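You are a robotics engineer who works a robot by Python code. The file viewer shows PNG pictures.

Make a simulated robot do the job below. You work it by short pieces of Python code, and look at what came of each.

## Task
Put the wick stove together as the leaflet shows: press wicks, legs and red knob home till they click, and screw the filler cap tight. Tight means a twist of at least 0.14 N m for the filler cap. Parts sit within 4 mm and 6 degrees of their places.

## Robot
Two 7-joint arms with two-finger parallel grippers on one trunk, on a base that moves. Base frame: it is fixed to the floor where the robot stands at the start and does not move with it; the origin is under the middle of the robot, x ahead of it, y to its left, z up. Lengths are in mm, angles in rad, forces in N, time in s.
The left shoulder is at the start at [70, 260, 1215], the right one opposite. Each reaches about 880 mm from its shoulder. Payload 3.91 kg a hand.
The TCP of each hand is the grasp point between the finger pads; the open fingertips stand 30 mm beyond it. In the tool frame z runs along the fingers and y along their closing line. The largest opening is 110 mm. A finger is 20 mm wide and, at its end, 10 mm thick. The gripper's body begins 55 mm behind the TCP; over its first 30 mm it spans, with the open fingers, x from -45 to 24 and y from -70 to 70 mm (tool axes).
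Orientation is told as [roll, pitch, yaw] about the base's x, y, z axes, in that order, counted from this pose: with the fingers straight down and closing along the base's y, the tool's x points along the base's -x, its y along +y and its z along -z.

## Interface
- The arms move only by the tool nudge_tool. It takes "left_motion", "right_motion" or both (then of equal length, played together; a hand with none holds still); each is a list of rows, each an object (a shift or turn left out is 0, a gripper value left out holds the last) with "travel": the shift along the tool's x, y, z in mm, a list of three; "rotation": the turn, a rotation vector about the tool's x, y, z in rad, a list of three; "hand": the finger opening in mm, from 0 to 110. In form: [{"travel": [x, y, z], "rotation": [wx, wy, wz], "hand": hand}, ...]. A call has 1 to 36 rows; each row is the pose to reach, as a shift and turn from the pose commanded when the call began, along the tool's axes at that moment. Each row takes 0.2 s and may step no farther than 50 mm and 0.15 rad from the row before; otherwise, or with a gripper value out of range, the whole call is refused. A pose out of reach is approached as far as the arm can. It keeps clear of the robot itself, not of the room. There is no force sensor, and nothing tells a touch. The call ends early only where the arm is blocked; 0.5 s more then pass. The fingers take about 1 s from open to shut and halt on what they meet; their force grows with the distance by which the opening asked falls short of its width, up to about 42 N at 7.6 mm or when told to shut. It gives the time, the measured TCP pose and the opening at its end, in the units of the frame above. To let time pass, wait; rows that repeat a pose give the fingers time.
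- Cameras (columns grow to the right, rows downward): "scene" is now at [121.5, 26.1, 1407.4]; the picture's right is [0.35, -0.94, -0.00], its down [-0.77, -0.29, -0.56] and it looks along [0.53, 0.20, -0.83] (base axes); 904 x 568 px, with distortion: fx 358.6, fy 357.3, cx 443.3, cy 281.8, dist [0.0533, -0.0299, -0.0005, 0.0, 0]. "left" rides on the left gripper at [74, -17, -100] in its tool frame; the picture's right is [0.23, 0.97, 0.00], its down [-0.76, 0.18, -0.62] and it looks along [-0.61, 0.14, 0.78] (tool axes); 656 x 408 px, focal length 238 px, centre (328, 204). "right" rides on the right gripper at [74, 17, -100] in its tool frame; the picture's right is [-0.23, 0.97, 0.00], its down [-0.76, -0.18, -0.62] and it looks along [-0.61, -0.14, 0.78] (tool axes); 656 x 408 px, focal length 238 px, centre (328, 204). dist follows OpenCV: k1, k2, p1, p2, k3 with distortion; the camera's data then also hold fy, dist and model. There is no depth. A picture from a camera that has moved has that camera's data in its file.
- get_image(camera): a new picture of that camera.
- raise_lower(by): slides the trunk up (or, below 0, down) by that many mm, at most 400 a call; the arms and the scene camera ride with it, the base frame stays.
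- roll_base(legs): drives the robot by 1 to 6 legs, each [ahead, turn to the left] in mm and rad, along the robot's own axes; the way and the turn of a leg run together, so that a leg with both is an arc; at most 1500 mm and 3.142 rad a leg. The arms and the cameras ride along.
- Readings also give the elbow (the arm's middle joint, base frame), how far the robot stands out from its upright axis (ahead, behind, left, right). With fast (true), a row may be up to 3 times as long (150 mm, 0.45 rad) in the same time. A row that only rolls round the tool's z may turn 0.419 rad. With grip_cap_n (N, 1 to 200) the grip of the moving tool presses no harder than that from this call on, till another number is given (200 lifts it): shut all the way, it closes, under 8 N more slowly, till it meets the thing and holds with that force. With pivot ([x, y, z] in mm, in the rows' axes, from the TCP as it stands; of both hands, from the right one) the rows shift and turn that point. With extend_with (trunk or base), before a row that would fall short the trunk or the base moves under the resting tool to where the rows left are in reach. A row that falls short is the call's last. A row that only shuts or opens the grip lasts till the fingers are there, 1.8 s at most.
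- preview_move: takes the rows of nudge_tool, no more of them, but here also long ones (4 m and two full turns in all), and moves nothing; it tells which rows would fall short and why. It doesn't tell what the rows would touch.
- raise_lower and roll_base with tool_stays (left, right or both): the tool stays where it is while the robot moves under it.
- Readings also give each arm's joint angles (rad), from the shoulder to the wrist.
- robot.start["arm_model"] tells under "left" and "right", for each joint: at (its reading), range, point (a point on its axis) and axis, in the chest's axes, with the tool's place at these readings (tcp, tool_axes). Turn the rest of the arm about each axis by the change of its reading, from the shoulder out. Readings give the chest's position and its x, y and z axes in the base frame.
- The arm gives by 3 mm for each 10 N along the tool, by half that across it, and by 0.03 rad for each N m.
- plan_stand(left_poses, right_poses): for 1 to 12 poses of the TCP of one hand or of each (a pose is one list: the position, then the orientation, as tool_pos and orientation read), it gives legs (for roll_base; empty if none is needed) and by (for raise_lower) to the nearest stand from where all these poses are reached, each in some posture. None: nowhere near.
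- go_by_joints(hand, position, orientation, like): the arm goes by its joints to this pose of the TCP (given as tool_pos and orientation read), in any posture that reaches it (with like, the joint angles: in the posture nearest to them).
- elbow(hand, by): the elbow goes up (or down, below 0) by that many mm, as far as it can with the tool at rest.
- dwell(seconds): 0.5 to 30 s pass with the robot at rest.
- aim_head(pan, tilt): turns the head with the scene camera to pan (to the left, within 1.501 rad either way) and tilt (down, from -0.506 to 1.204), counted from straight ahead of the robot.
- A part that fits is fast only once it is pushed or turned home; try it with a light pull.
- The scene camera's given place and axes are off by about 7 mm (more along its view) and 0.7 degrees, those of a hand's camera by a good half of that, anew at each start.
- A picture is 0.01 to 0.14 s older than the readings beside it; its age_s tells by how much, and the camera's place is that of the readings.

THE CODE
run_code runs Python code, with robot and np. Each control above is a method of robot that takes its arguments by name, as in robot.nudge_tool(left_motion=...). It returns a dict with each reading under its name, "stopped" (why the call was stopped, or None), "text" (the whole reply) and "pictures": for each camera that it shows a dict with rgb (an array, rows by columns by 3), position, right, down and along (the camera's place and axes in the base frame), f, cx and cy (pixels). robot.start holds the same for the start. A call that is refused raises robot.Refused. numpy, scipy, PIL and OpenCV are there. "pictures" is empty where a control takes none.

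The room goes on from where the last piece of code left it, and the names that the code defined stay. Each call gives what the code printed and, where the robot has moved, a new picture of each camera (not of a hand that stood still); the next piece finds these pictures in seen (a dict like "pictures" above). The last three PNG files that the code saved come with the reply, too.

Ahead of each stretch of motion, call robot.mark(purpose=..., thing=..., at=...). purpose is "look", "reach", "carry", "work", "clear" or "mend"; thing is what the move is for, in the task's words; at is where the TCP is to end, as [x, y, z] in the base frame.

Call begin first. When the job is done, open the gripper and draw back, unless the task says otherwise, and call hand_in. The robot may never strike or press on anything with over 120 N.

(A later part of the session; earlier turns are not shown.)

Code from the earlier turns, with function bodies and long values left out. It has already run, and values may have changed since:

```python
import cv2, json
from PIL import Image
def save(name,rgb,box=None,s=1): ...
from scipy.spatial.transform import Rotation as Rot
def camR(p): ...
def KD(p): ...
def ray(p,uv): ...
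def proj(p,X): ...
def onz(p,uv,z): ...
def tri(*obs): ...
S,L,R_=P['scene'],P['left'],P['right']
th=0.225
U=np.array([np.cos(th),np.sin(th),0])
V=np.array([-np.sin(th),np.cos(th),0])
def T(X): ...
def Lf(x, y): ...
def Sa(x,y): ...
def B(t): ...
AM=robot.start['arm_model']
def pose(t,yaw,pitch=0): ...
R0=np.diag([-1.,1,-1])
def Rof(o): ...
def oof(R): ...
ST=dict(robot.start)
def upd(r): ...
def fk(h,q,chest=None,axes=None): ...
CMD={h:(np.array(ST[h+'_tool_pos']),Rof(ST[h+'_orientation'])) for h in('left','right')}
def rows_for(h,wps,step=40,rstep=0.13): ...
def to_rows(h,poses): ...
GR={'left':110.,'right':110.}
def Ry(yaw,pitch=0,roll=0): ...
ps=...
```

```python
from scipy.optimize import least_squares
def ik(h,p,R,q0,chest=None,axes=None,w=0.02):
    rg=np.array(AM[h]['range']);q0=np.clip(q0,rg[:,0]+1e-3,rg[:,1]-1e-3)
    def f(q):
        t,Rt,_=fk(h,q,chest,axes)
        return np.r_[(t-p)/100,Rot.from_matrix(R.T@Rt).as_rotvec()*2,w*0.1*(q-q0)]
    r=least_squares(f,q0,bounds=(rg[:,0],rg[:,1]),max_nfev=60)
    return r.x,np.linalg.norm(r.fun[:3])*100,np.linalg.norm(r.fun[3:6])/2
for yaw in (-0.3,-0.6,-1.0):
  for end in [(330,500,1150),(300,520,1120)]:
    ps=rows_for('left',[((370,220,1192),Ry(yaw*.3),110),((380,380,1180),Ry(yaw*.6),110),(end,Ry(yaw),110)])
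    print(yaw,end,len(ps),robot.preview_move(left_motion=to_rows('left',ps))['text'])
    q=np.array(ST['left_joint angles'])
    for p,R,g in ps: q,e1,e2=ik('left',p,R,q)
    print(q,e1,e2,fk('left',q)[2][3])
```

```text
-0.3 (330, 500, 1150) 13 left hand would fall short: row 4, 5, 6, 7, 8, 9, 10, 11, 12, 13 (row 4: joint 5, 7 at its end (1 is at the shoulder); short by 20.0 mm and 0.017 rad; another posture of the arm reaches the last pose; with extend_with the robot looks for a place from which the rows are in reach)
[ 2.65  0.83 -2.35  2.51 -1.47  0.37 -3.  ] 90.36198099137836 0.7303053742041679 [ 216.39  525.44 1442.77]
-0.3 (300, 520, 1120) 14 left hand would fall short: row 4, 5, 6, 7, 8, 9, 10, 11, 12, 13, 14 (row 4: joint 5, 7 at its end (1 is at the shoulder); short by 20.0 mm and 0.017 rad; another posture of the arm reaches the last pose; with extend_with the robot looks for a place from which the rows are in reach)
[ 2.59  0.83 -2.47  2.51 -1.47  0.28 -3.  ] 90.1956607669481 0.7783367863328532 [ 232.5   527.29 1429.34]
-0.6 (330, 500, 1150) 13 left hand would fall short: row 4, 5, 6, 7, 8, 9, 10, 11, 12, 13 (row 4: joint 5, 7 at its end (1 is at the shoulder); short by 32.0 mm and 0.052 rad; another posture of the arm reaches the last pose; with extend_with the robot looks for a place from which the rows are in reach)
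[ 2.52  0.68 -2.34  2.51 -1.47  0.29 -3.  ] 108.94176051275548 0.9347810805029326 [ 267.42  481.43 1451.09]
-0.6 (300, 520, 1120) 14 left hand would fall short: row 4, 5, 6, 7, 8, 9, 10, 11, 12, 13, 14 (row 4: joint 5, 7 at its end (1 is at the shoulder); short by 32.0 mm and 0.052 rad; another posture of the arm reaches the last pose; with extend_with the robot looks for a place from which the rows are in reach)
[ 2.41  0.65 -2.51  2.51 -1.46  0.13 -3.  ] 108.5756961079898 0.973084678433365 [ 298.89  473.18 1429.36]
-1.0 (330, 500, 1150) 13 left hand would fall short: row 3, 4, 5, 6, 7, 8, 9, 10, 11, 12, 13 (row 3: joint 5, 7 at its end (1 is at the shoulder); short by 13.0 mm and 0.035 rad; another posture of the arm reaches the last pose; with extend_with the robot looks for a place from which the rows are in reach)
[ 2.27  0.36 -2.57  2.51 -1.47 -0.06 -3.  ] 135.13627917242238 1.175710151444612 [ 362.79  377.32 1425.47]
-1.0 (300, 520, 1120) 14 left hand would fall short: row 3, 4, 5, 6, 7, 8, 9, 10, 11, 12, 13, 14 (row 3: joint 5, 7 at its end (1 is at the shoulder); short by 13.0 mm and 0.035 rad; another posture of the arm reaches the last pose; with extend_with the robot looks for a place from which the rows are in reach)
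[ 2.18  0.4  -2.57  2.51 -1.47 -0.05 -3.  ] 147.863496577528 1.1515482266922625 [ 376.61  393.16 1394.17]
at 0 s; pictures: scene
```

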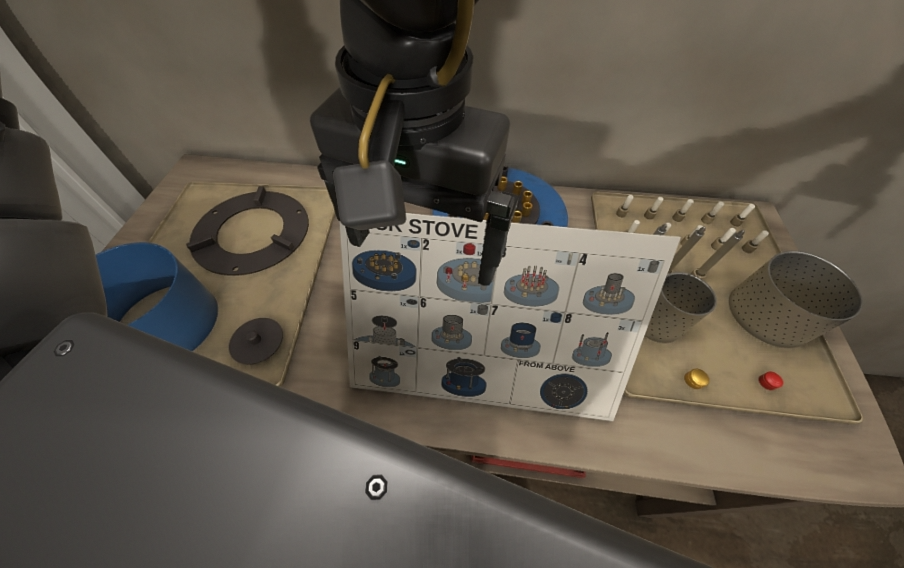

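```python
for yaw in (2.2,2.7,3.1):
  for end in [(330,520,1150),(380,500,1170)]:
    ps=rows_for('left',[((375,220,1192),Ry(yaw*.3),110),((400,380,1180),Ry(yaw*.65),110),(end,Ry(yaw),110)],rstep=0.145)
    print(yaw,end,len(ps),robot.preview_move(left_motion=to_rows('left',ps))['text'])
    q=np.array(ST['left_joint angles'])
    for p,R,g in ps: q,e1,e2=ik('left',p,R,q)
    print(q,e1,e2,fk('left',q)[2][3])
```

```text
2.2 (330, 520, 1150) 17 left hand would fall short: row 15, 16, 17 (row 15: joint 3, 5 at its end (1 is at the shoulder); short by 29.0 mm and 0.122 rad; another posture of the arm reaches the last pose; with extend_with the robot looks for a place from which the rows are in reach)
[ 2.87  1.08 -2.57  2.2  -1.47  0.48 -1.64] 68.66698149278668 0.04970106721501128 [ 147.9   585.38 1393.67]
2.2 (380, 500, 1170) 17 left hand would fall short: row 15, 16, 17 (row 15: joint 3, 5 at its end (1 is at the shoulder); short by 5.0 mm and 0.017 rad; another posture of the arm reaches the last pose; with extend_with the robot looks for a place from which the rows are in reach)
[ 2.84  1.02 -2.57  2.02 -1.47  0.53 -1.78] 30.653016888288594 0.05582058440233499 [ 158.56  573.52 1409.16]
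2.7 (330, 520, 1150) 20 left hand would fall short: row 17, 18, 19, 20 (row 17: joint 3, 5 at its end (1 is at the shoulder); short by 14.0 mm and 0.07 rad; another posture of the arm reaches the last pose; with extend_with the robot looks for a place from which the rows are in reach)
[ 2.87  1.08 -2.57  2.2  -1.47  0.48 -1.14] 68.65229193867896 0.04968730008820396 [ 147.91  585.38 1393.66]
2.7 (380, 500, 1170) 20 left hand would fall short: row 18, 19, 20 (row 18: joint 3, 5 at its end (1 is at the shoulder); short by 10.0 mm and 0.07 rad; another posture of the arm reaches the last pose; with extend_with the robot looks for a place from which the rows are in reach)
[ 2.84  1.02 -2.57  2.02 -1.47  0.53 -1.28] 30.637321266254347 0.055814975435779145 [ 158.58  573.51 1409.17]
3.1 (330, 520, 1150) 23 left hand would fall short: row 20, 21, 22, 23 (row 20: joint 3, 5 at its end (1 is at the shoulder); short by 21.0 mm and 0.14 rad; another posture of the arm reaches the last pose; with extend_with the robot looks for a place from which the rows are in reach)
[ 2.87  1.08 -2.57  2.2  -1.47  0.48 -0.74] 68.6528934406568 0.04968277614231019 [ 147.92  585.39 1393.64]
3.1 (380, 500, 1170) 23 left hand would fall short: row 21, 22, 23 (row 21: joint 3, 5 at its end (1 is at the shoulder); short by 13.0 mm and 0.105 rad; another posture of the arm reaches the last pose; with extend_with the robot looks for a place from which the rows are in reach)
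[ 2.84  1.02 -2.57  2.02 -1.47  0.53 -0.88] 30.635896303135336 0.055821797335922234 [ 158.59  573.51 1409.16]
at 0 s; pictures: scene
```

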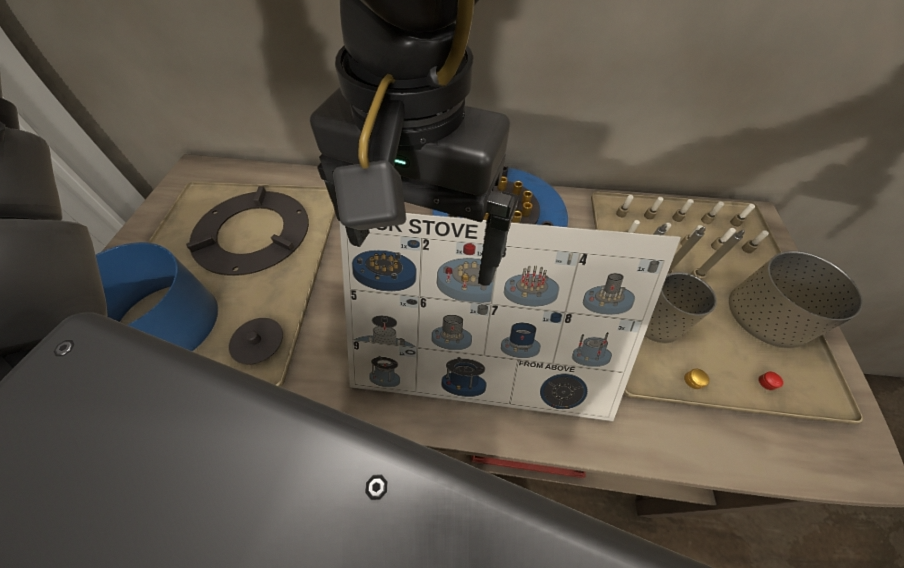

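```python
def fkf(h):
    m=AM[h];ax=np.array(m['axis']);ax/=np.linalg.norm(ax,axis=1)[:,None];pt=np.array(m['point']);at=np.array(m['at'])
    Ks=[np.array([[0,-a[2],a[1]],[a[2],0,-a[0]],[-a[1],a[0],0]]) for a in ax];K2=[k@k for k in Ks];tcp=np.array(m['tcp']);u,s,vt=np.linalg.svd(np.array(m['tool_axes']).T);TA=u@vt
    def f(q):
        Rm=np.eye(3);t=np.zeros(3);P_=np.zeros((7,3));A_=np.zeros((7,3))
        for i in range(7):
            P_[i]=Rm@pt[i]+t;A_[i]=Rm@ax[i];d=q[i]-at[i]
            Ri=np.eye(3)+np.sin(d)*Ks[i]+(1-np.cos(d))*K2[i]
            t=t+Rm@(pt[i]-Ri@pt[i]);Rm=Rm@Ri
        return Rm@tcp+t,Rm@TA,P_,A_
    return f
FK={h:fkf(h) for h in AM};RG=np.array(AM['left']['range'])
def ikc(h,p,R,q,it=60,center=0.):
    q=np.array(q,float)
    for _ in range(it):
        t,Rt,P_,A_=FK[h](q);e=np.r_[(p-t)/300,cv2.Rodrigues(R@Rt.T)[0][:,0]]
        J=np.vstack([np.cross(A_,t-P_).T/300,A_.T])
        if np.linalg.norm(e)<2e-4 and center==0: break
        free=np.ones(7)
        for k in range(2):
            Jf=J*free;Ji=Jf.T@np.linalg.inv(Jf@Jf.T+1e-3*np.eye(6));dq=Ji@e
            if center:
                x=(q-RG.mean(1))/(RG[:,1]-RG[:,0])*2;dq+=(np.eye(7)-Ji@Jf)@(-center*x**5*free)
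            bad=((q+dq<RG[:,0])|(q+dq>RG[:,1]))&((q<=RG[:,0]+1e-6)|(q>=RG[:,1]-1e-6))
            if not bad.any():break
            free[bad]=0
        n=np.abs(dq).max();q=np.clip(q+dq*min(1,.4/max(n,1e-9)),RG[:,0],RG[:,1])
    t,Rt,P_,A_=FK[h](q)
    return q,np.linalg.norm(p-t)+300*np.linalg.norm(cv2.Rodrigues(R@Rt.T)[0]),P_
def Rz(a): return Rot.from_euler('z',a).as_matrix()
def marg(q): return np.minimum(q-RG[:,0],RG[:,1]-q)
LA,LB=B((442,-242,1084)),B((436,172,1084))
def segd(a,b,c,d):
    s=np.linspace(0,1,12)[:,None];X=a+(b-a)*s;v=d-c;t=np.clip((X-c)@v/(v@v),0,1)[:,None]
    return np.linalg.norm(X-c-t*v,axis=1).min()
rng=np.random.default_rng(0)
def sols(h,p,R,stand,n=30):
    c=np.array(stand[:3],float);A=Rz(stand[3]);out=[]
    for _ in range(n):
        q,e,P_=ikc(h,A.T@(p-c),A.T@R,rng.uniform(RG[:,0],RG[:,1]),40)
        if e<2:
            P_=P_@A.T+c;out.append((q,marg(q).min(),min(segd(P_[i],P_[i+1],LA,LB) for i in range(1,5)),P_[3]))
    return out
for stand in [(70,20,1215,0.45),(70,20,1330,0.45)]:
  for h,n,t in [('right','tank',(700,-55,935)),('right','tankhi',(690,-55,1150)),('right','wickfar',(749,-553,900)),('right','knob',(388,-492,855)),('left','spreader',(350,330,865)),('left','tank',(690,-55,1030))]:
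    s=sols(h,B(t),Ry(th+(1.57 if h=='right' else -1.57)),stand,40)
    print(stand,h,n,len(s))
    for br in (0,1):
        ss=sorted([x for x in s if (x[0][1]>1.57)==br],key=lambda x:-x[1])
        for x in ss[:1]:print('    ',x[0],round(x[1],2),round(x[2]),x[3])
```

```text
(70, 20, 1215, 0.45) right tank 3
     [ 1.82  0.3  -2.16  1.42 -1.09  0.31  1.35] 0.37 180 [ 609.49 -104.09 1290.68]
(70, 20, 1215, 0.45) right tankhi 18
     [ 2.33  0.19 -2.42  1.46 -0.99  0.82  1.41] 0.14 261 [ 526.6  -103.83 1458.13]
(70, 20, 1215, 0.45) right wickfar 18
     [ 0.93  0.67  0.65  0.65 -0.89 -1.82 -1.36] 0.19 130 [ 573.57 -304.29 1065.67]
(70, 20, 1215, 0.45) right knob 23
     [ 1.5   0.45  1.94  2.22  1.33 -0.25  0.72] 0.13 126 [ 623.06 -212.36 1180.71]
     [ 1.43  1.84 -1.9   2.22 -1.17 -0.24  0.55] 0.29 259 [ 343.07 -550.76 1215.21]
(70, 20, 1215, 0.45) left spreader 6
     [ 1.64  0.65 -2.11  2.4  -1.18 -0.32  1.45] 0.11 176 [ 216.59  609.36 1222.55]
(70, 20, 1215, 0.45) left tank 0
(70, 20, 1330, 0.45) right tank 17
     [ 1.65  0.22 -2.34  1.3  -0.86  0.26  1.37] 0.23 255 [ 609.78  -75.22 1338.49]
(70, 20, 1330, 0.45) right tankhi 4
     [ 2.17  0.2  -2.49  1.56 -0.79  0.6   1.55] 0.08 340 [ 561.01  -93.79 1522.1 ]
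(70, 20, 1330, 0.45) right wickfar 6
     [ 0.87  0.57  0.47  0.47  0.34 -1.47 -2.41] 0.44 153 [ 570.34 -267.89 1151.54]
(70, 20, 1330, 0.45) right knob 28
     [ 1.42  0.56  2.4   1.97  0.91 -0.39  0.92] 0.17 221 [ 613.53 -249.42 1260.97]
     [ 0.97  1.59 -1.97  1.98 -0.61 -0.33  0.44] 0.53 259 [ 419.71 -520.63 1308.61]
(70, 20, 1330, 0.45) left spreader 12
     [ 1.29  0.66 -2.05  2.12 -1.1  -0.52  1.16] 0.37 179 [ 197.31  604.74 1228.83]
(70, 20, 1330, 0.45) left tank 0
at 0 s; pictures: none, as the robot has not moved
```

```python
def sync():
    for h in('left','right'): CMD[h]=(np.array(ST[h+'_tool_pos'],float),Rof(ST[h+'_orientation']))
def show(r,keys=('left','right')):
    print('stopped',r['stopped'],'clock',r.get('clock'),'chest',r.get('chest position'))
    for h in keys:
        print(h,'T',T(np.array(r[h+'_tool_pos'])),r[h+'_orientation'],'w',r[h+'_grip_width'],'q',r[h+'_joint angles'],'elb',T(np.array(r[h+'_elbow'])))
robot.mark(purpose='reach',thing='working height for the stove',at=[355,-533,1220])
r=upd(robot.raise_lower(by=130));show(r);sync()
for yaw in (2.7,3.1):
  for end in [(330,500,1120),(360,440,1130)]:
    ps=rows_for('left',[((375,250,1290),Ry(yaw*.3),110),((380,380,1210),Ry(yaw*.65),110),(end,Ry(yaw),110)],rstep=0.145)
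    print(yaw,end,len(ps),robot.preview_move(left_motion=to_rows('left',ps))['text'])
```

```text
stopped None clock 2.2 chest [0.1, 0.6, 1345.0]
left T [ 312.36   47.92 1322.8 ] [0.0, 0.002, 0.002] w 110.1 q [2.36, 0.377, -1.442, 2.417, -1.194, 0.773, -2.464] elb [ 397.63  289.59 1605.4 ]
right T [ 229.13 -599.02 1219.8 ] [0.0, -0.001, 0.002] w 109.8 q [-0.117, 2.251, -0.108, 2.073, -1.007, 0.468, 2.215] elb [   2.29 -569.98 1573.9 ]
2.7 (330, 500, 1120) 20 left hand would fall short: row 20 (row 20: joint 3, 5 at its end (1 is at the shoulder); short by 13.0 mm and 0.07 rad; another posture of the arm reaches the last pose; with extend_with the robot looks for a place from which the rows are in reach)
2.7 (360, 440, 1130) 20 every row is in reach
3.1 (330, 500, 1120) 23 left hand would fall short: row 23 (row 23: joint 3, 5 at its end (1 is at the shoulder); short by 15.0 mm and 0.087 rad; another posture of the arm reaches the last pose; with extend_with the robot looks for a place from which the rows are in reach)
3.1 (360, 440, 1130) 23 every row is in reach
at 2 s; pictures: scene, right, left
```

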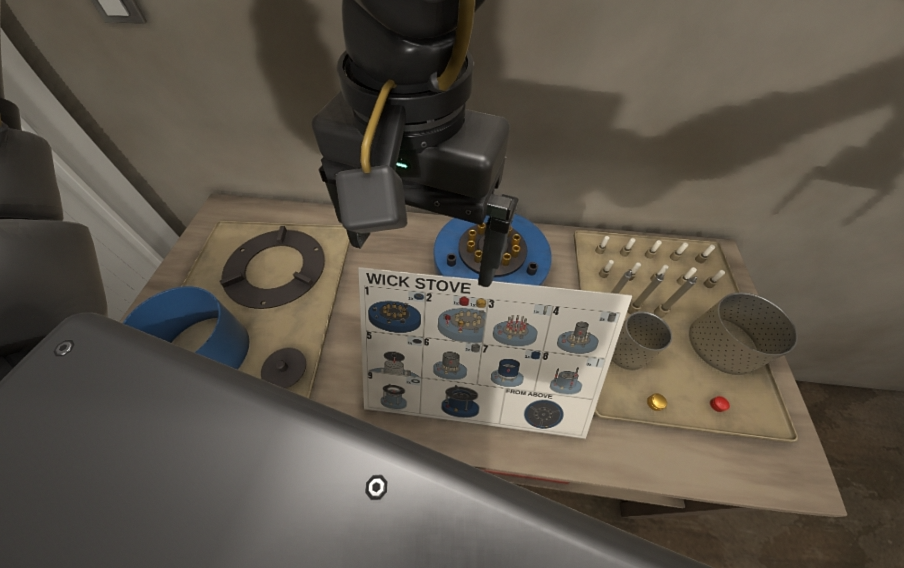

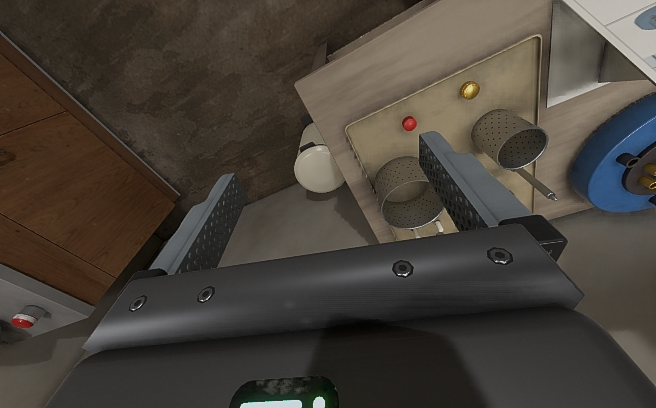

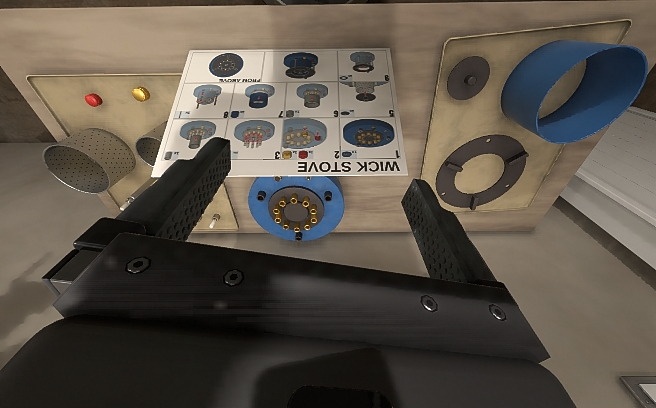

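```python
LOG=[]
def keep(tag,pics=None):
    pics=seen if pics is None else pics
    e=dict(tag=tag,pics={k:v for k,v in pics.items()},st={k:v for k,v in ST.items() if k!='arm_model'});LOG.append(e);return len(LOG)-1
LOG.append(dict(tag='start',pics=robot.start['pictures'],st=dict(robot.start)))
keep('raised')
def play(h,poses,**kw):
    r=upd(robot.nudge_tool(**{h+'_motion':to_rows(h,poses)},**kw))
    if r['stopped'] is None: CMD[h]=(np.array(poses[-1][0],float),poses[-1][1])
    else: print('STOPPED',r['stopped'],r['text'][:600])
    GR[h]=poses[-1][2]
    p=np.array(r[h+'_tool_pos']);d=p-poses[-1][0]
    print(h,'T',T(p),'err',T(d),'rot',Rot.from_matrix(Rof(r[h+'_orientation'])@poses[-1][1].T).as_rotvec()*1000,'w',r[h+'_grip_width'],'t',r['clock'])
    return r
from scipy.interpolate import CubicSpline,PchipInterpolator
def smooth(h,wps,step=40,rstep=0.135,ease=True):
    """flowing path through waypoints (pos,yaw/R,hand)"""
    P_=np.array([CMD[h][0]]+[w[0] for w in wps],float);Rs=[CMD[h][1]]+[w[1] for w in wps];G=np.array([GR[h]]+[w[2] for w in wps],float)
    rv=[Rot.from_matrix(Rs[i].T@Rs[i+1]).as_rotvec() for i in range(len(wps))]
    d=np.array([max(np.linalg.norm(P_[i+1]-P_[i])/step,np.linalg.norm(rv[i])/rstep,1e-3) for i in range(len(wps))]);s=np.r_[0,np.cumsum(d)]
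    f=PchipInterpolator(s,P_);n=max(1,int(np.ceil(s[-1]-1e-6)))
    while True:
        out=[]
        for x in np.linspace(0,s[-1],n+1)[1:]:
            i=min(np.searchsorted(s,x,side='right')-1,len(wps)-1);u=(x-s[i])/d[i]
            out.append((f(x),Rs[i]@Rot.from_rotvec(rv[i]*u).as_matrix(),float(np.clip(G[i]+(G[i+1]-G[i])*u,0,110))))
        pp=np.array([P_[0]]+[o[0] for o in out])
        if np.linalg.norm(np.diff(pp,axis=0),axis=1).max()<48.5: return out
        n+=1
def prev(h,poses): return robot.preview_move(**{h+'_motion':to_rows(h,poses)})['text']
yaw=3.1
ps=smooth('left',[((372,250,1290),Ry(yaw*.3),90),((380,380,1210),Ry(yaw*.65),70),((340,440,1130),Ry(yaw),60)],rstep=0.145)
t=prev('left',ps);print(t)
if t.startswith('every'):
    robot.mark(purpose='reach',thing='flame spreader (ready pose, clear of the tank)',at=[340,440,1130])
    r=play('left',ps);show(r,['left'])
```

```text
every row is in reach
left T [ 430.58  353.75 1128.8 ] err [ 0.98  0.7  -1.2 ] rot [-3.08 -1.87 -0.  ] w 64.1 t 7.4
stopped None clock 7.4 chest [-0.1, 0.7, 1344.7]
left T [ 430.58  353.75 1128.8 ] [0.003, 0.002, 3.1] w 64.1 q [2.379, 1.255, -2.36, 2.367, -1.4, 0.154, -0.581] elb [ 313.29  556.63 1433.3 ]
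at 7 s; pictures: scene, left
```

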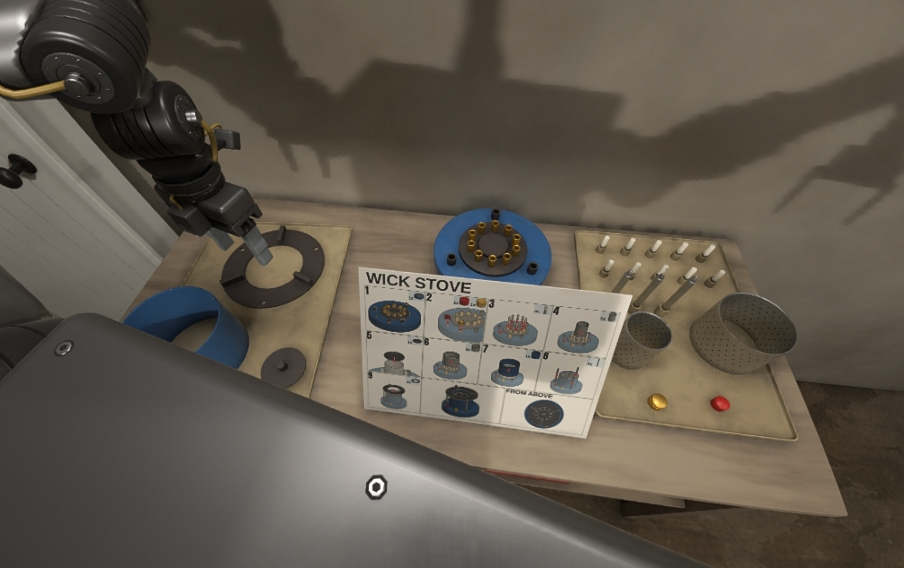

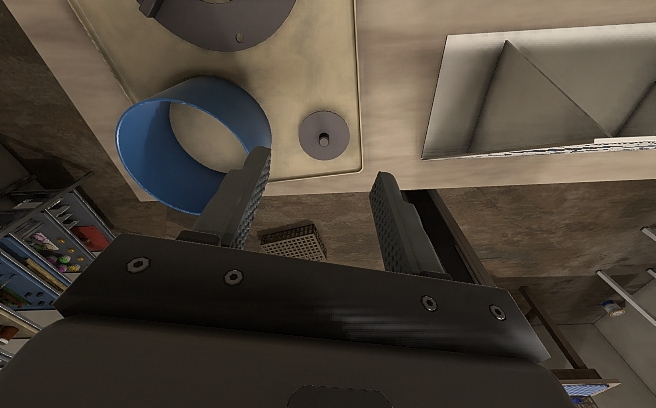

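```python
keep('leftpark')
def overlay(name,p,pts=(),box=None,s=3,gain=1.,lines=()):
    a=p['rgb'];box=box or (0,0,a.shape[1],a.shape[0])
    a=a[box[1]:box[3],box[0]:box[2]];a=(255*(a/255.)**(1/gain)).astype(np.uint8)
    a=cv2.resize(a,None,fx=s,fy=s,interpolation=cv2.INTER_CUBIC).copy()
    f=lambda X:(proj(p,X)-box[:2]+.5)*s-.5
    for X in pts:
        u=f(X)[0];cv2.circle(a,(int(round(u[0]*8)),int(round(u[1]*8))),16,(0,255,0),-1,cv2.LINE_AA,3)
    for Ls in lines:
        u=f(Ls)
        if np.abs(u).max()<1e5: cv2.polylines(a,[np.round(u*8).astype(np.int32)],False,(255,0,255),1,cv2.LINE_AA,3)
    Image.fromarray(a).save(name)
def circ(c,r,n=48):
    a=np.linspace(0,2*np.pi,n+1);return np.array(c)+np.c_[r*np.cos(a),r*np.sin(a),0*a]
p=seen['left']
overlay('a.png',p,[(0,0,z) for z in range(0,1101,100)],(330,130,656,408),4,1.8,[circ((0,0,0),284)])
overlay('b.png',seen['scene'],[],(410,190,770,350),4)
```

```text
at 7 s; pictures: a.png, b.png
```

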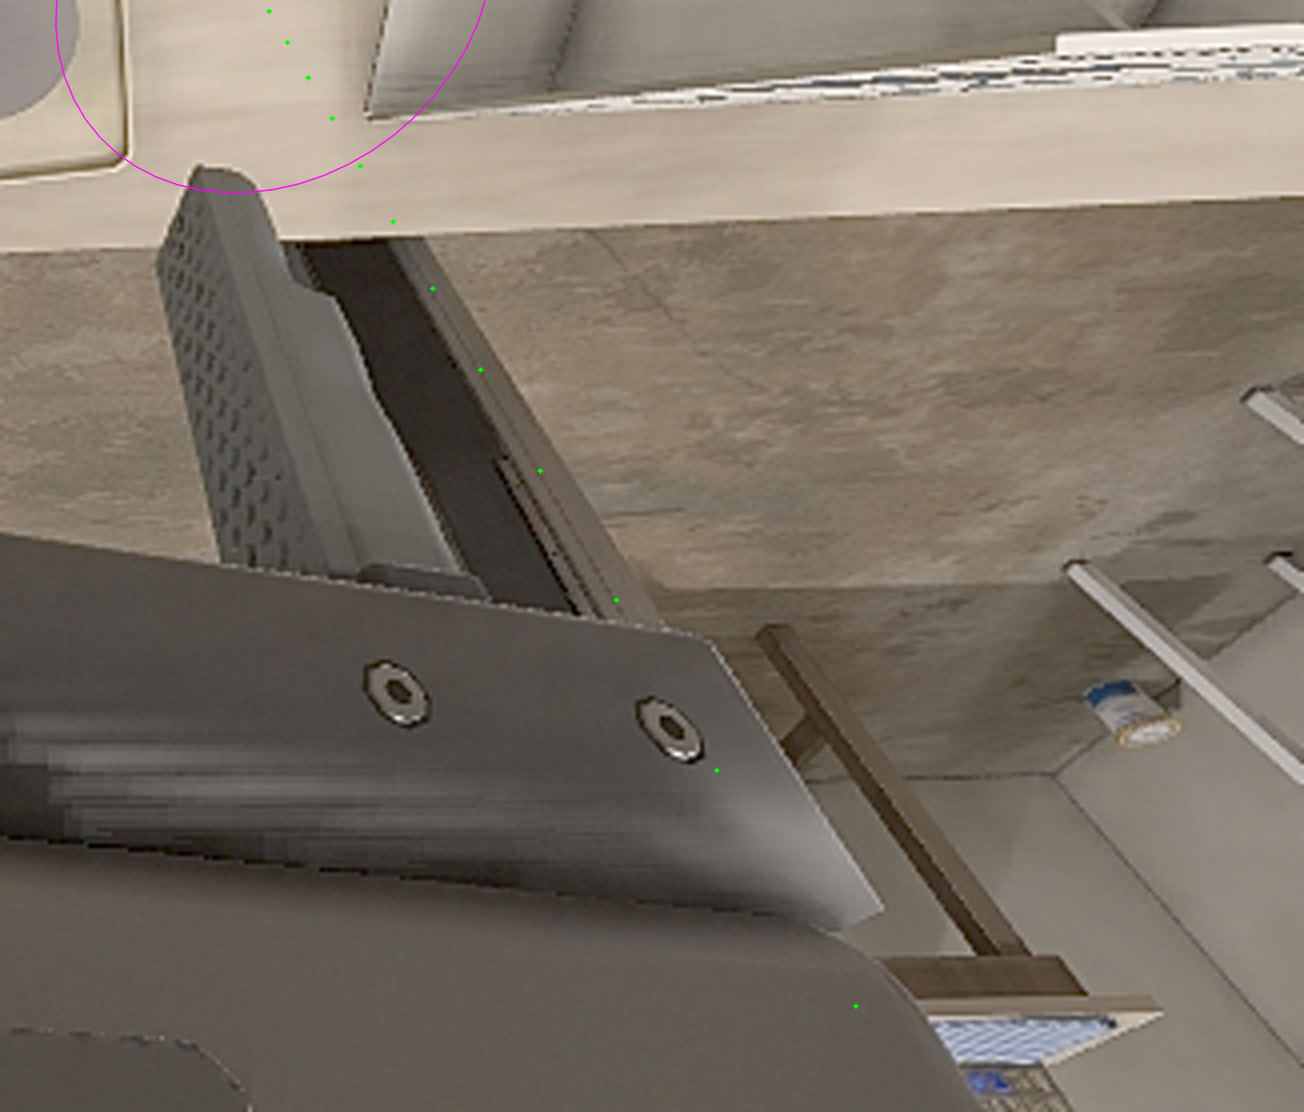

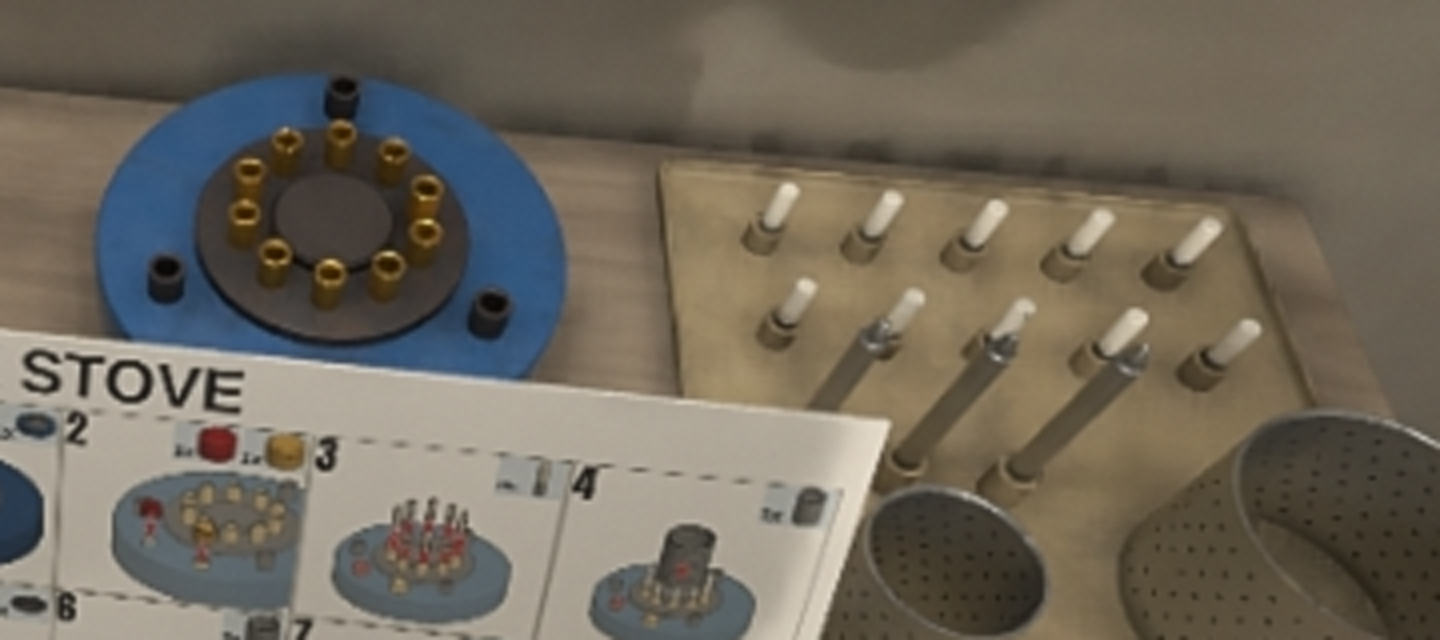

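```python
p=seen['left']
def C(box,s,x,y): return (box[0]+(x+.5)/s-.5,box[1]+(y+.5)/s-.5)
for n,uv in [('FR',(428,238)),('FR',(660,620)),('FL',(388,242)),('FL',(615,620)),('BL',(300,245))]:
    o,d=ray(p,C((330,130),4,*uv));print(n,[ (y,round((o+d*(y-o[1])/d[1])[0]),round((o+d*(y-o[1])/d[1])[2])) for y in(80,50,0,-50,-80)])
S1=LOG[2]['pics']['scene'];L1=LOG[1]['pics']['left'];R1=LOG[1]['pics']['right'];L2=p
b=(410,190)
print('spreader',[ (T(x[0]),x[1]) for x in [tri((S1,(281,367)),(L2,(323,139)),(L,Lf(592,763)))]])
print('hole2',[ (T(x[0]),x[1]) for x in [tri((S1,(264,302)),(L2,(239,38)),(L,Lf(543,492)))]])
print('leafBL',[ (T(x[0]),x[1]) for x in [tri((S1,(364,409)),(L2,(422,159)),(L,(407,58)))]])
overlay('a.png',L1,[],(220,150,380,260),8)
overlay('b.png',R1,[],(340,20,656,260),4)
overlay('c.png',L1,[],(20,60,260,240),6)
```

```text
FR [(80, 92, 677), (50, 66, 633), (0, 24, 560), (-50, -19, 486), (-80, -45, 442)]
FR [(80, 89, 979), (50, 63, 959), (0, 19, 926), (-50, -24, 893), (-80, -50, 873)]
FL [(80, 59, 636), (50, 30, 588), (0, -17, 509), (-50, -64, 430), (-80, -93, 383)]
FL [(80, 66, 965), (50, 38, 944), (0, -8, 908), (-50, -55, 873), (-80, -83, 852)]
BL [(80, -34, 512), (50, -70, 454), (0, -129, 359), (-50, -189, 263), (-80, -225, 206)]
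spreader [(array([346.09, 359.33, 848.91]), [7.4, 6.5, 2.4])]
hole2 [(array([489.57, 463.48, 835.11]), [9.4, 9.6, 0.9])]
leafBL [(array([290.99, 178.47, 828.67]), [5.4, 5.5, 2.6])]
at 7 s; pictures: a.png, b.png, c.png
```

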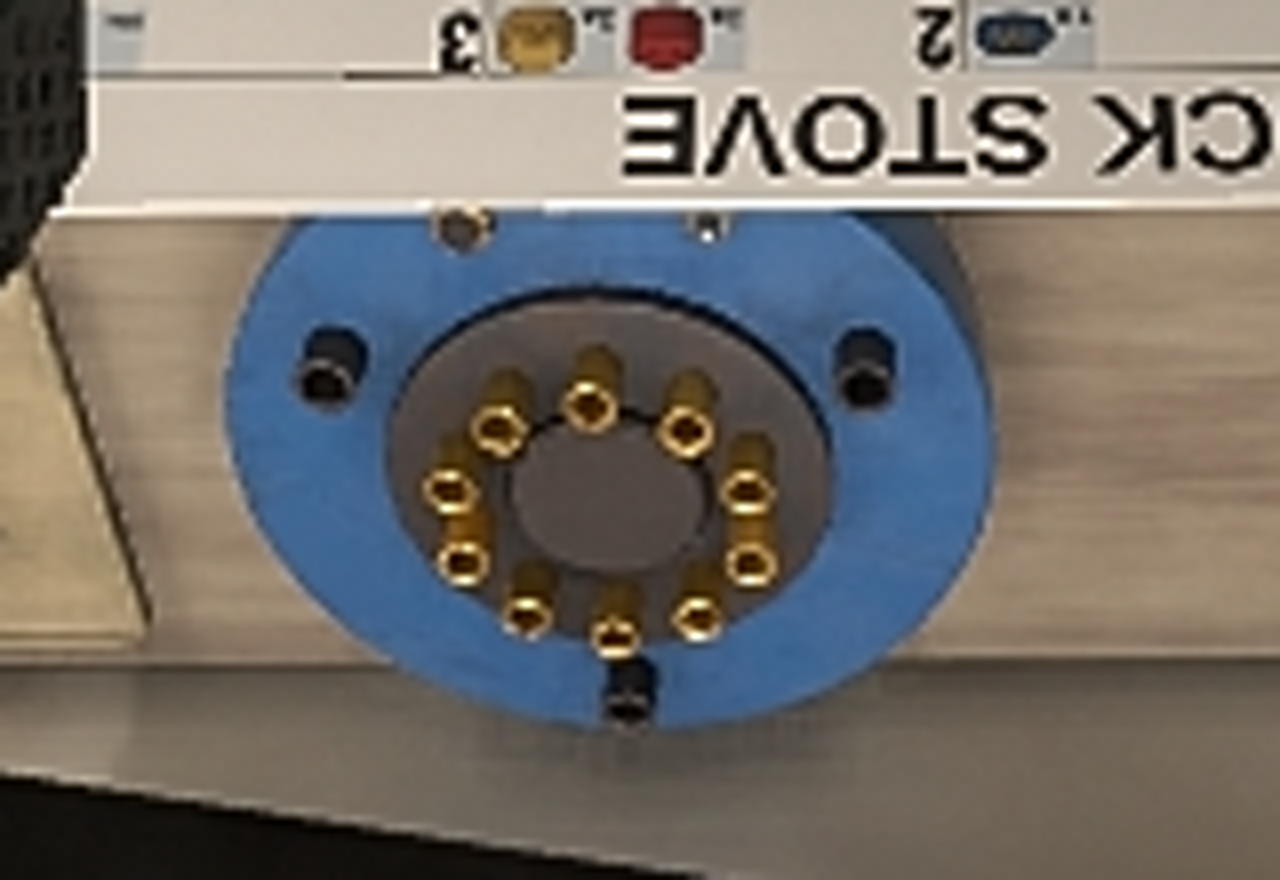

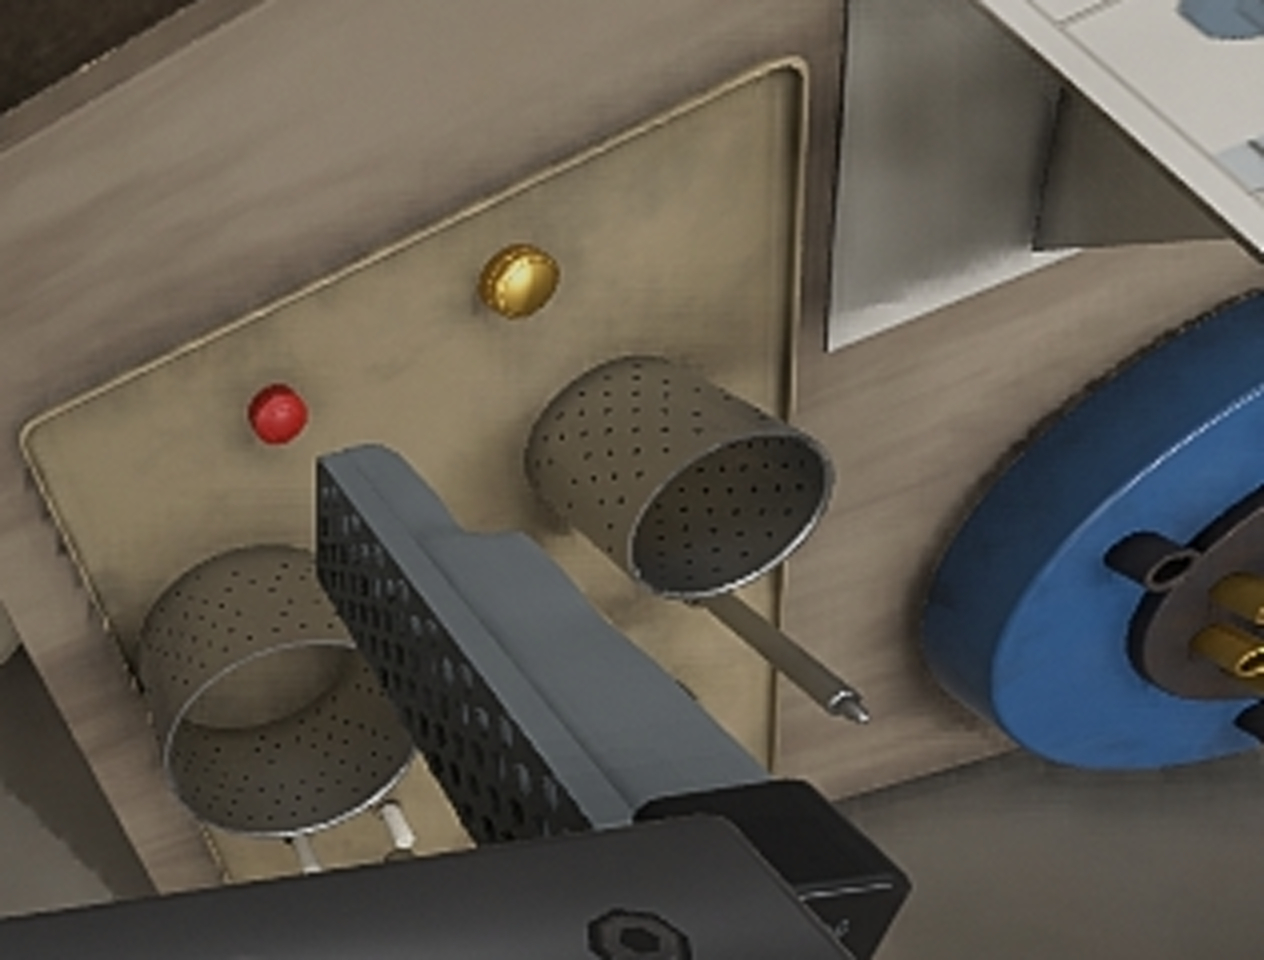

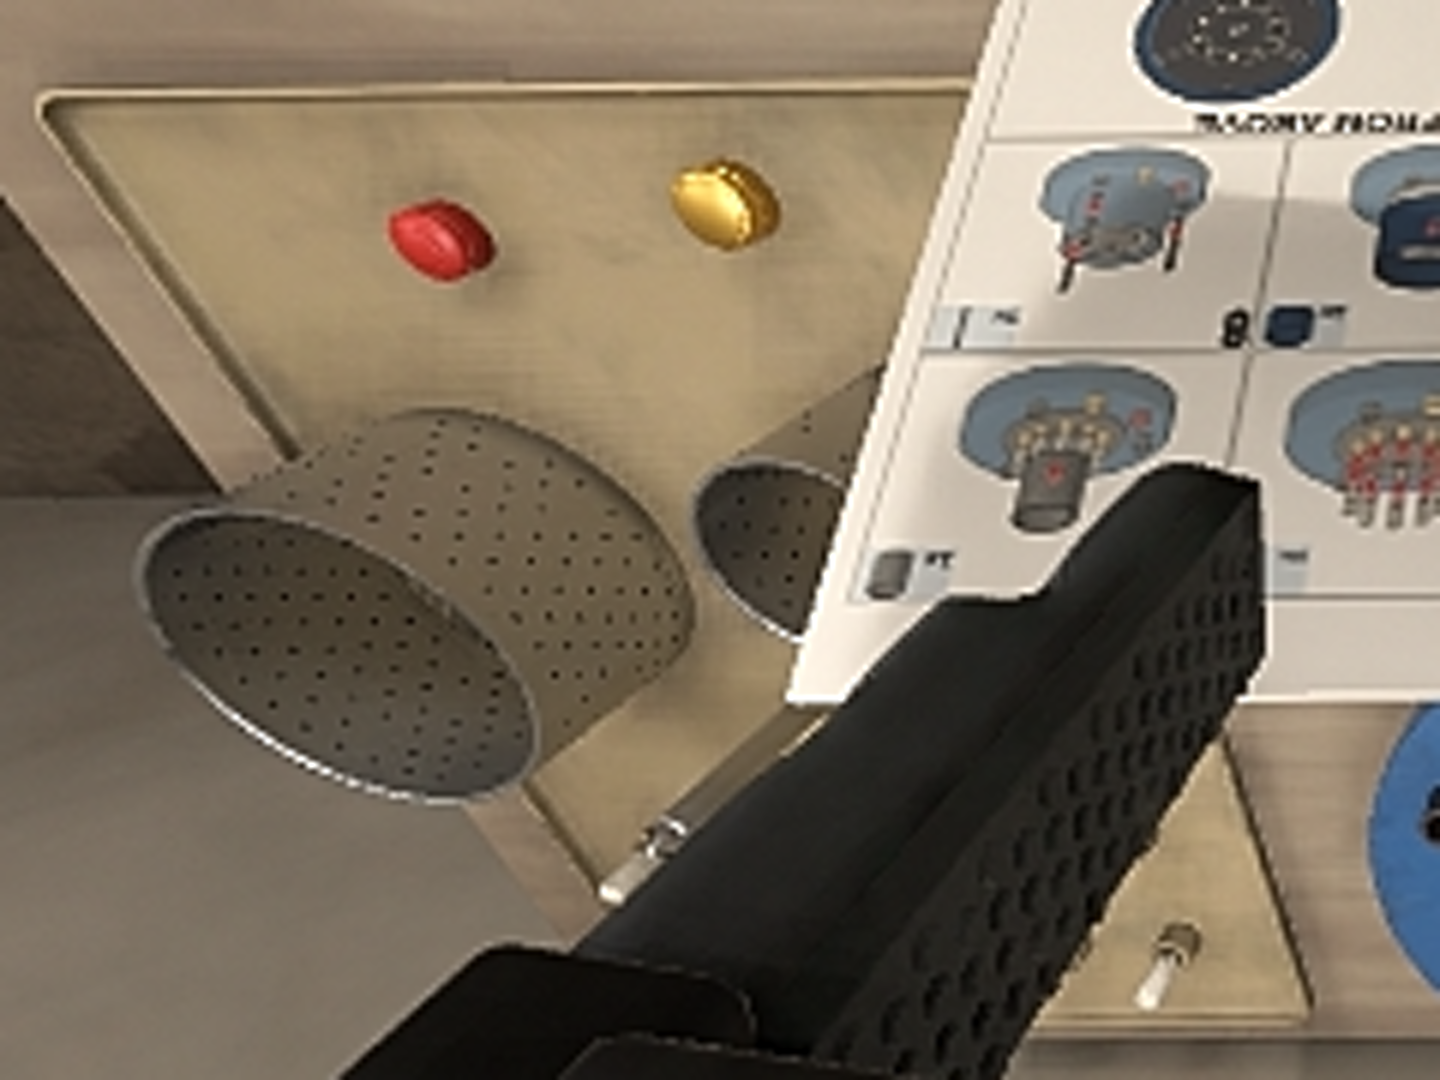

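```python
def family(h,p,R,stand,n=40):
    s=sols(h,p,R,stand,n);out=[]
    for x in sorted(s,key=lambda x:-x[1]):
        if all(np.abs(x[0]-o[0])[:5].max()>0.8 for o in out): out.append(x)
    return out
c=B((144,-16,1345));stand=(*c,th)
for h,n,t,yw in [('right','knob',(388,-492,855),1.57),('right','cap',(376,-377,855),1.57),('right','tankfront',(580,-70,930),1.57),('right','tank',(730,-55,965),1.57),('right','tankhi',(690,-55,1150),1.57),('right','wickfar',(749,-553,900),1.57),('right','wicknear',(673,-320,900),1.57),('left','spreader',(346,359,865),3.),('left','tank',(690,-55,1050),3.),('left','ring',(600,480,860),3.)]:
    print(h,n)
    for x in family(h,B(t),Ry(th+yw),stand)[:4]:print('    ',x[0],round(x[1],2),round(x[2]),T(x[3]))
```

```text
right knob
     [ 0.11  1.35 -0.87  2.04 -0.96 -0.52  0.42] 0.47 259 [ 245.35 -640.24 1242.73]
     [ 1.17  1.36 -2.16  2.06 -0.68 -0.48  0.49] 0.41 259 [ 302.8  -640.82 1288.99]
     [ 1.27  0.15  2.26  2.04  1.11 -0.55  0.97] 0.3 193 [ 561.02 -358.01 1214.97]
     [-0.21  0.02  0.64  2.07  0.39 -1.93 -2.57] 0.07 220 [ 160.08 -300.8   970.09]
right cap
     [ 0.54  1.12 -1.36  2.25 -1.19 -0.77  0.92] 0.26 155 [ 318.55 -603.82 1184.73]
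     [ 1.21  1.03 -2.32  2.25 -0.72 -0.75  0.96] 0.25 155 [ 407.98 -588.25 1250.34]
     [-0.23 -0.34  0.75  2.26 -0.29 -1.87 -2.1 ] 0.06 155 [ 154.59 -170.09  985.36]
     [ 1.05 -0.28  2.05  2.25  1.41 -0.78  1.12] 0.05 73 [ 528.51 -196.38 1148.04]
right tankfront
     [ 1.38  0.12 -1.86  1.71 -1.29 -0.23  1.58] 0.18 145 [ 584.8  -292.82 1265.75]
right tank
     [ 1.52 -0.06 -1.99  1.04 -1.18  0.16  1.14] 0.28 243 [ 589.03 -226.86 1313.29]
     [ 0.64 -0.25 -0.31  1.27 -0.04 -1.95 -1.14] 0.06 4 [ 454.18 -171.75 1070.25]
     [ 0.76 -0.19 -0.71  1.13  0.95 -2.01 -1.82] 0.0 35 [ 483.59 -186.48 1093.31]
right tankhi
     [ 2.07 -0.02 -2.2   1.53 -0.95  0.52  1.56] 0.37 340 [ 554.62 -241.9  1509.12]
right wickfar
     [ 0.84  0.47  0.29  0.58 -0.86 -1.47 -1.25] 0.54 201 [ 481.   -455.36 1143.53]
     [ 0.81  0.3   0.27  0.73  0.61 -1.58 -2.58] 0.42 151 [ 493.93 -396.25 1118.67]
     [ 1.31  0.51 -2.15  0.34 -1.04  0.55  0.06] 0.3 241 [ 541.12 -436.58 1238.86]
     [1.31 0.43 2.39 0.33 1.05 0.55 2.14] 0.18 244 [ 532.98 -451.72 1238.01]
right wicknear
     [ 1.53  0.55 -2.23  1.53 -0.89 -0.01  0.98] 0.34 244 [ 547.72 -454.02 1313.03]
     [ 1.61 -0.29  2.42  1.55  0.73  0.06  1.88] 0.11 244 [ 582.68 -185.94 1338.03]
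     [ 1.11  0.64 -1.38  1.41 -1.42 -0.35  0.71] 0.05 243 [ 505.01 -476.55 1206.61]
     [ 0.37  0.13 -0.12  1.58  0.43 -1.97 -1.9 ] 0.04 93 [ 378.7  -320.64 1006.  ]
left spreader
     [ 1.16  1.14 -2.29  2.32 -0.7  -0.8  -0.85] 0.2 209 [ 370.86  577.91 1254.27]
     [ 0.32  1.19 -1.15  2.32 -1.19 -0.8  -0.85] 0.2 209 [ 279.08  585.1  1190.88]
     [-0.36 -0.24  0.61  2.32  0.06 -1.89  2.29] 0.12 205 [107.06 171.43 988.11]
     [ 1.28  0.06  2.48  2.32  1.04 -0.8  -0.87] 0.09 190 [ 567.13  286.61 1212.44]
left tank
     [ 1.71 -0.19 -1.97  1.18 -1.22  0.28 -0.32] 0.22 286 [ 578.81  146.28 1382.26]
left ring
     [ 1.1   1.03 -1.65  1.42 -1.06 -0.16 -1.35] 0.4 335 [ 410.87  552.5  1243.2 ]
     [ 1.16 -0.04  1.73  1.36  1.31 -0.36  0.12] 0.16 169 [ 560.23  258.64 1190.14]
     [ 0.25  0.22  0.36  1.52  0.4  -1.86  2.21] 0.15 196 [333.46 338.18 997.17]
     [ 0.34  0.1   0.76  1.5  -0.59 -1.87  2.82] 0.14 159 [ 360.91  303.81 1000.12]
at 7 s; pictures: none, as the robot has not moved
```

```python
robot.mark(purpose='reach',thing='stand at the table for the stove',at=[float(x) for x in B((499,-549,1220))])
r=upd(robot.roll_base(legs=[[145,0.225]]));show(r);print(r['robot x, y, heading'],r['stands out'],r['chest axes']);sync()
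r=upd(robot.aim_head(pan=-0.3,tilt=0.97));print(r['head pan, tilt'])
```

```text
stopped None clock 9.5 chest [140.7, 14.9, 1344.9]
left T [ 482.82  424.68 1130.1 ] [0.005, 0.002, -2.96] w 60.2 q [2.381, 1.257, -2.36, 2.368, -1.401, 0.154, -0.581] elb [ 327.71  593.65 1429.3 ]
right T [ 497.25 -551.23 1220.6 ] [-0.001, -0.003, 0.225] w 109.8 q [-0.113, 2.253, -0.11, 2.073, -1.009, 0.471, 2.211] elb [ 274.12 -571.87 1575.5 ]
[142.7, 14.9, 0.228] [440.0, 284.0, 689.0, 637.0] [[0.9748, 0.223, 0.0011], [-0.223, 0.9748, 0.0006], [-0.001, -0.0008, 1.0]]
[-0.298, 0.97]
at 11 s; pictures: scene, right, left
```

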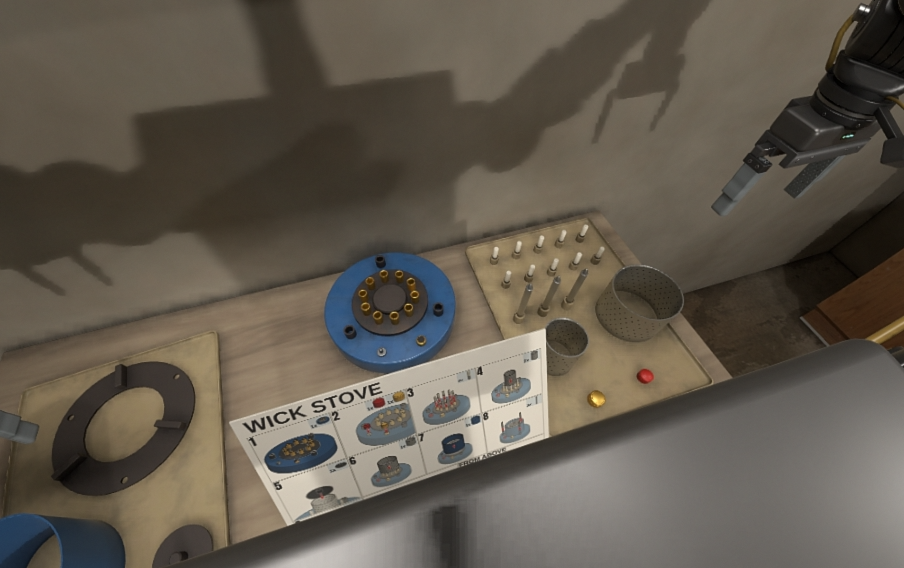

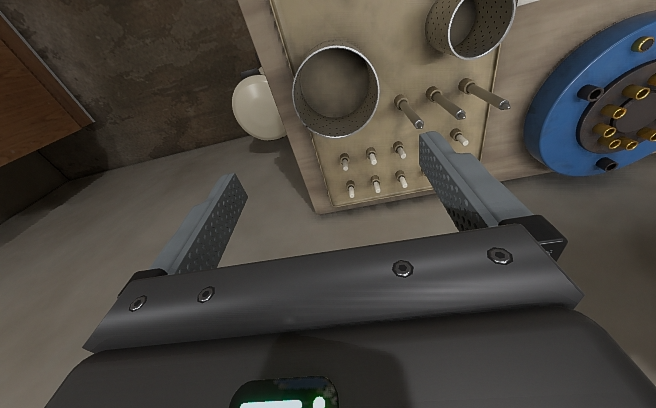

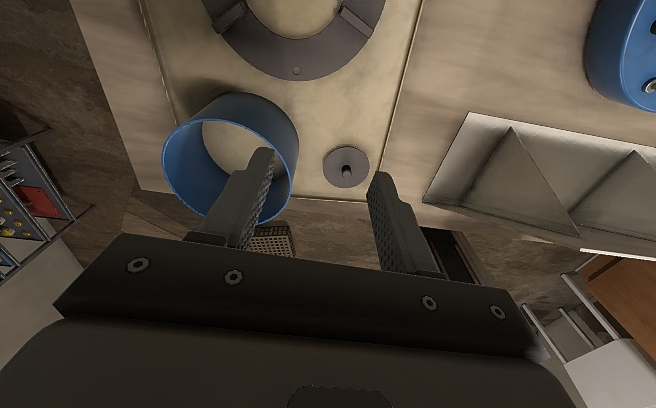

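```python
i3=keep('stand');print(i3)
overlay('a.png',seen['scene'],[],(315,240,465,380),8)
overlay('b.png',seen['scene'],[],(460,205,720,425),5)
overlay('c.png',seen['right'],[],(280,0,656,230),4)
```

```text
3
at 11 s; pictures: a.png, b.png, c.png
```

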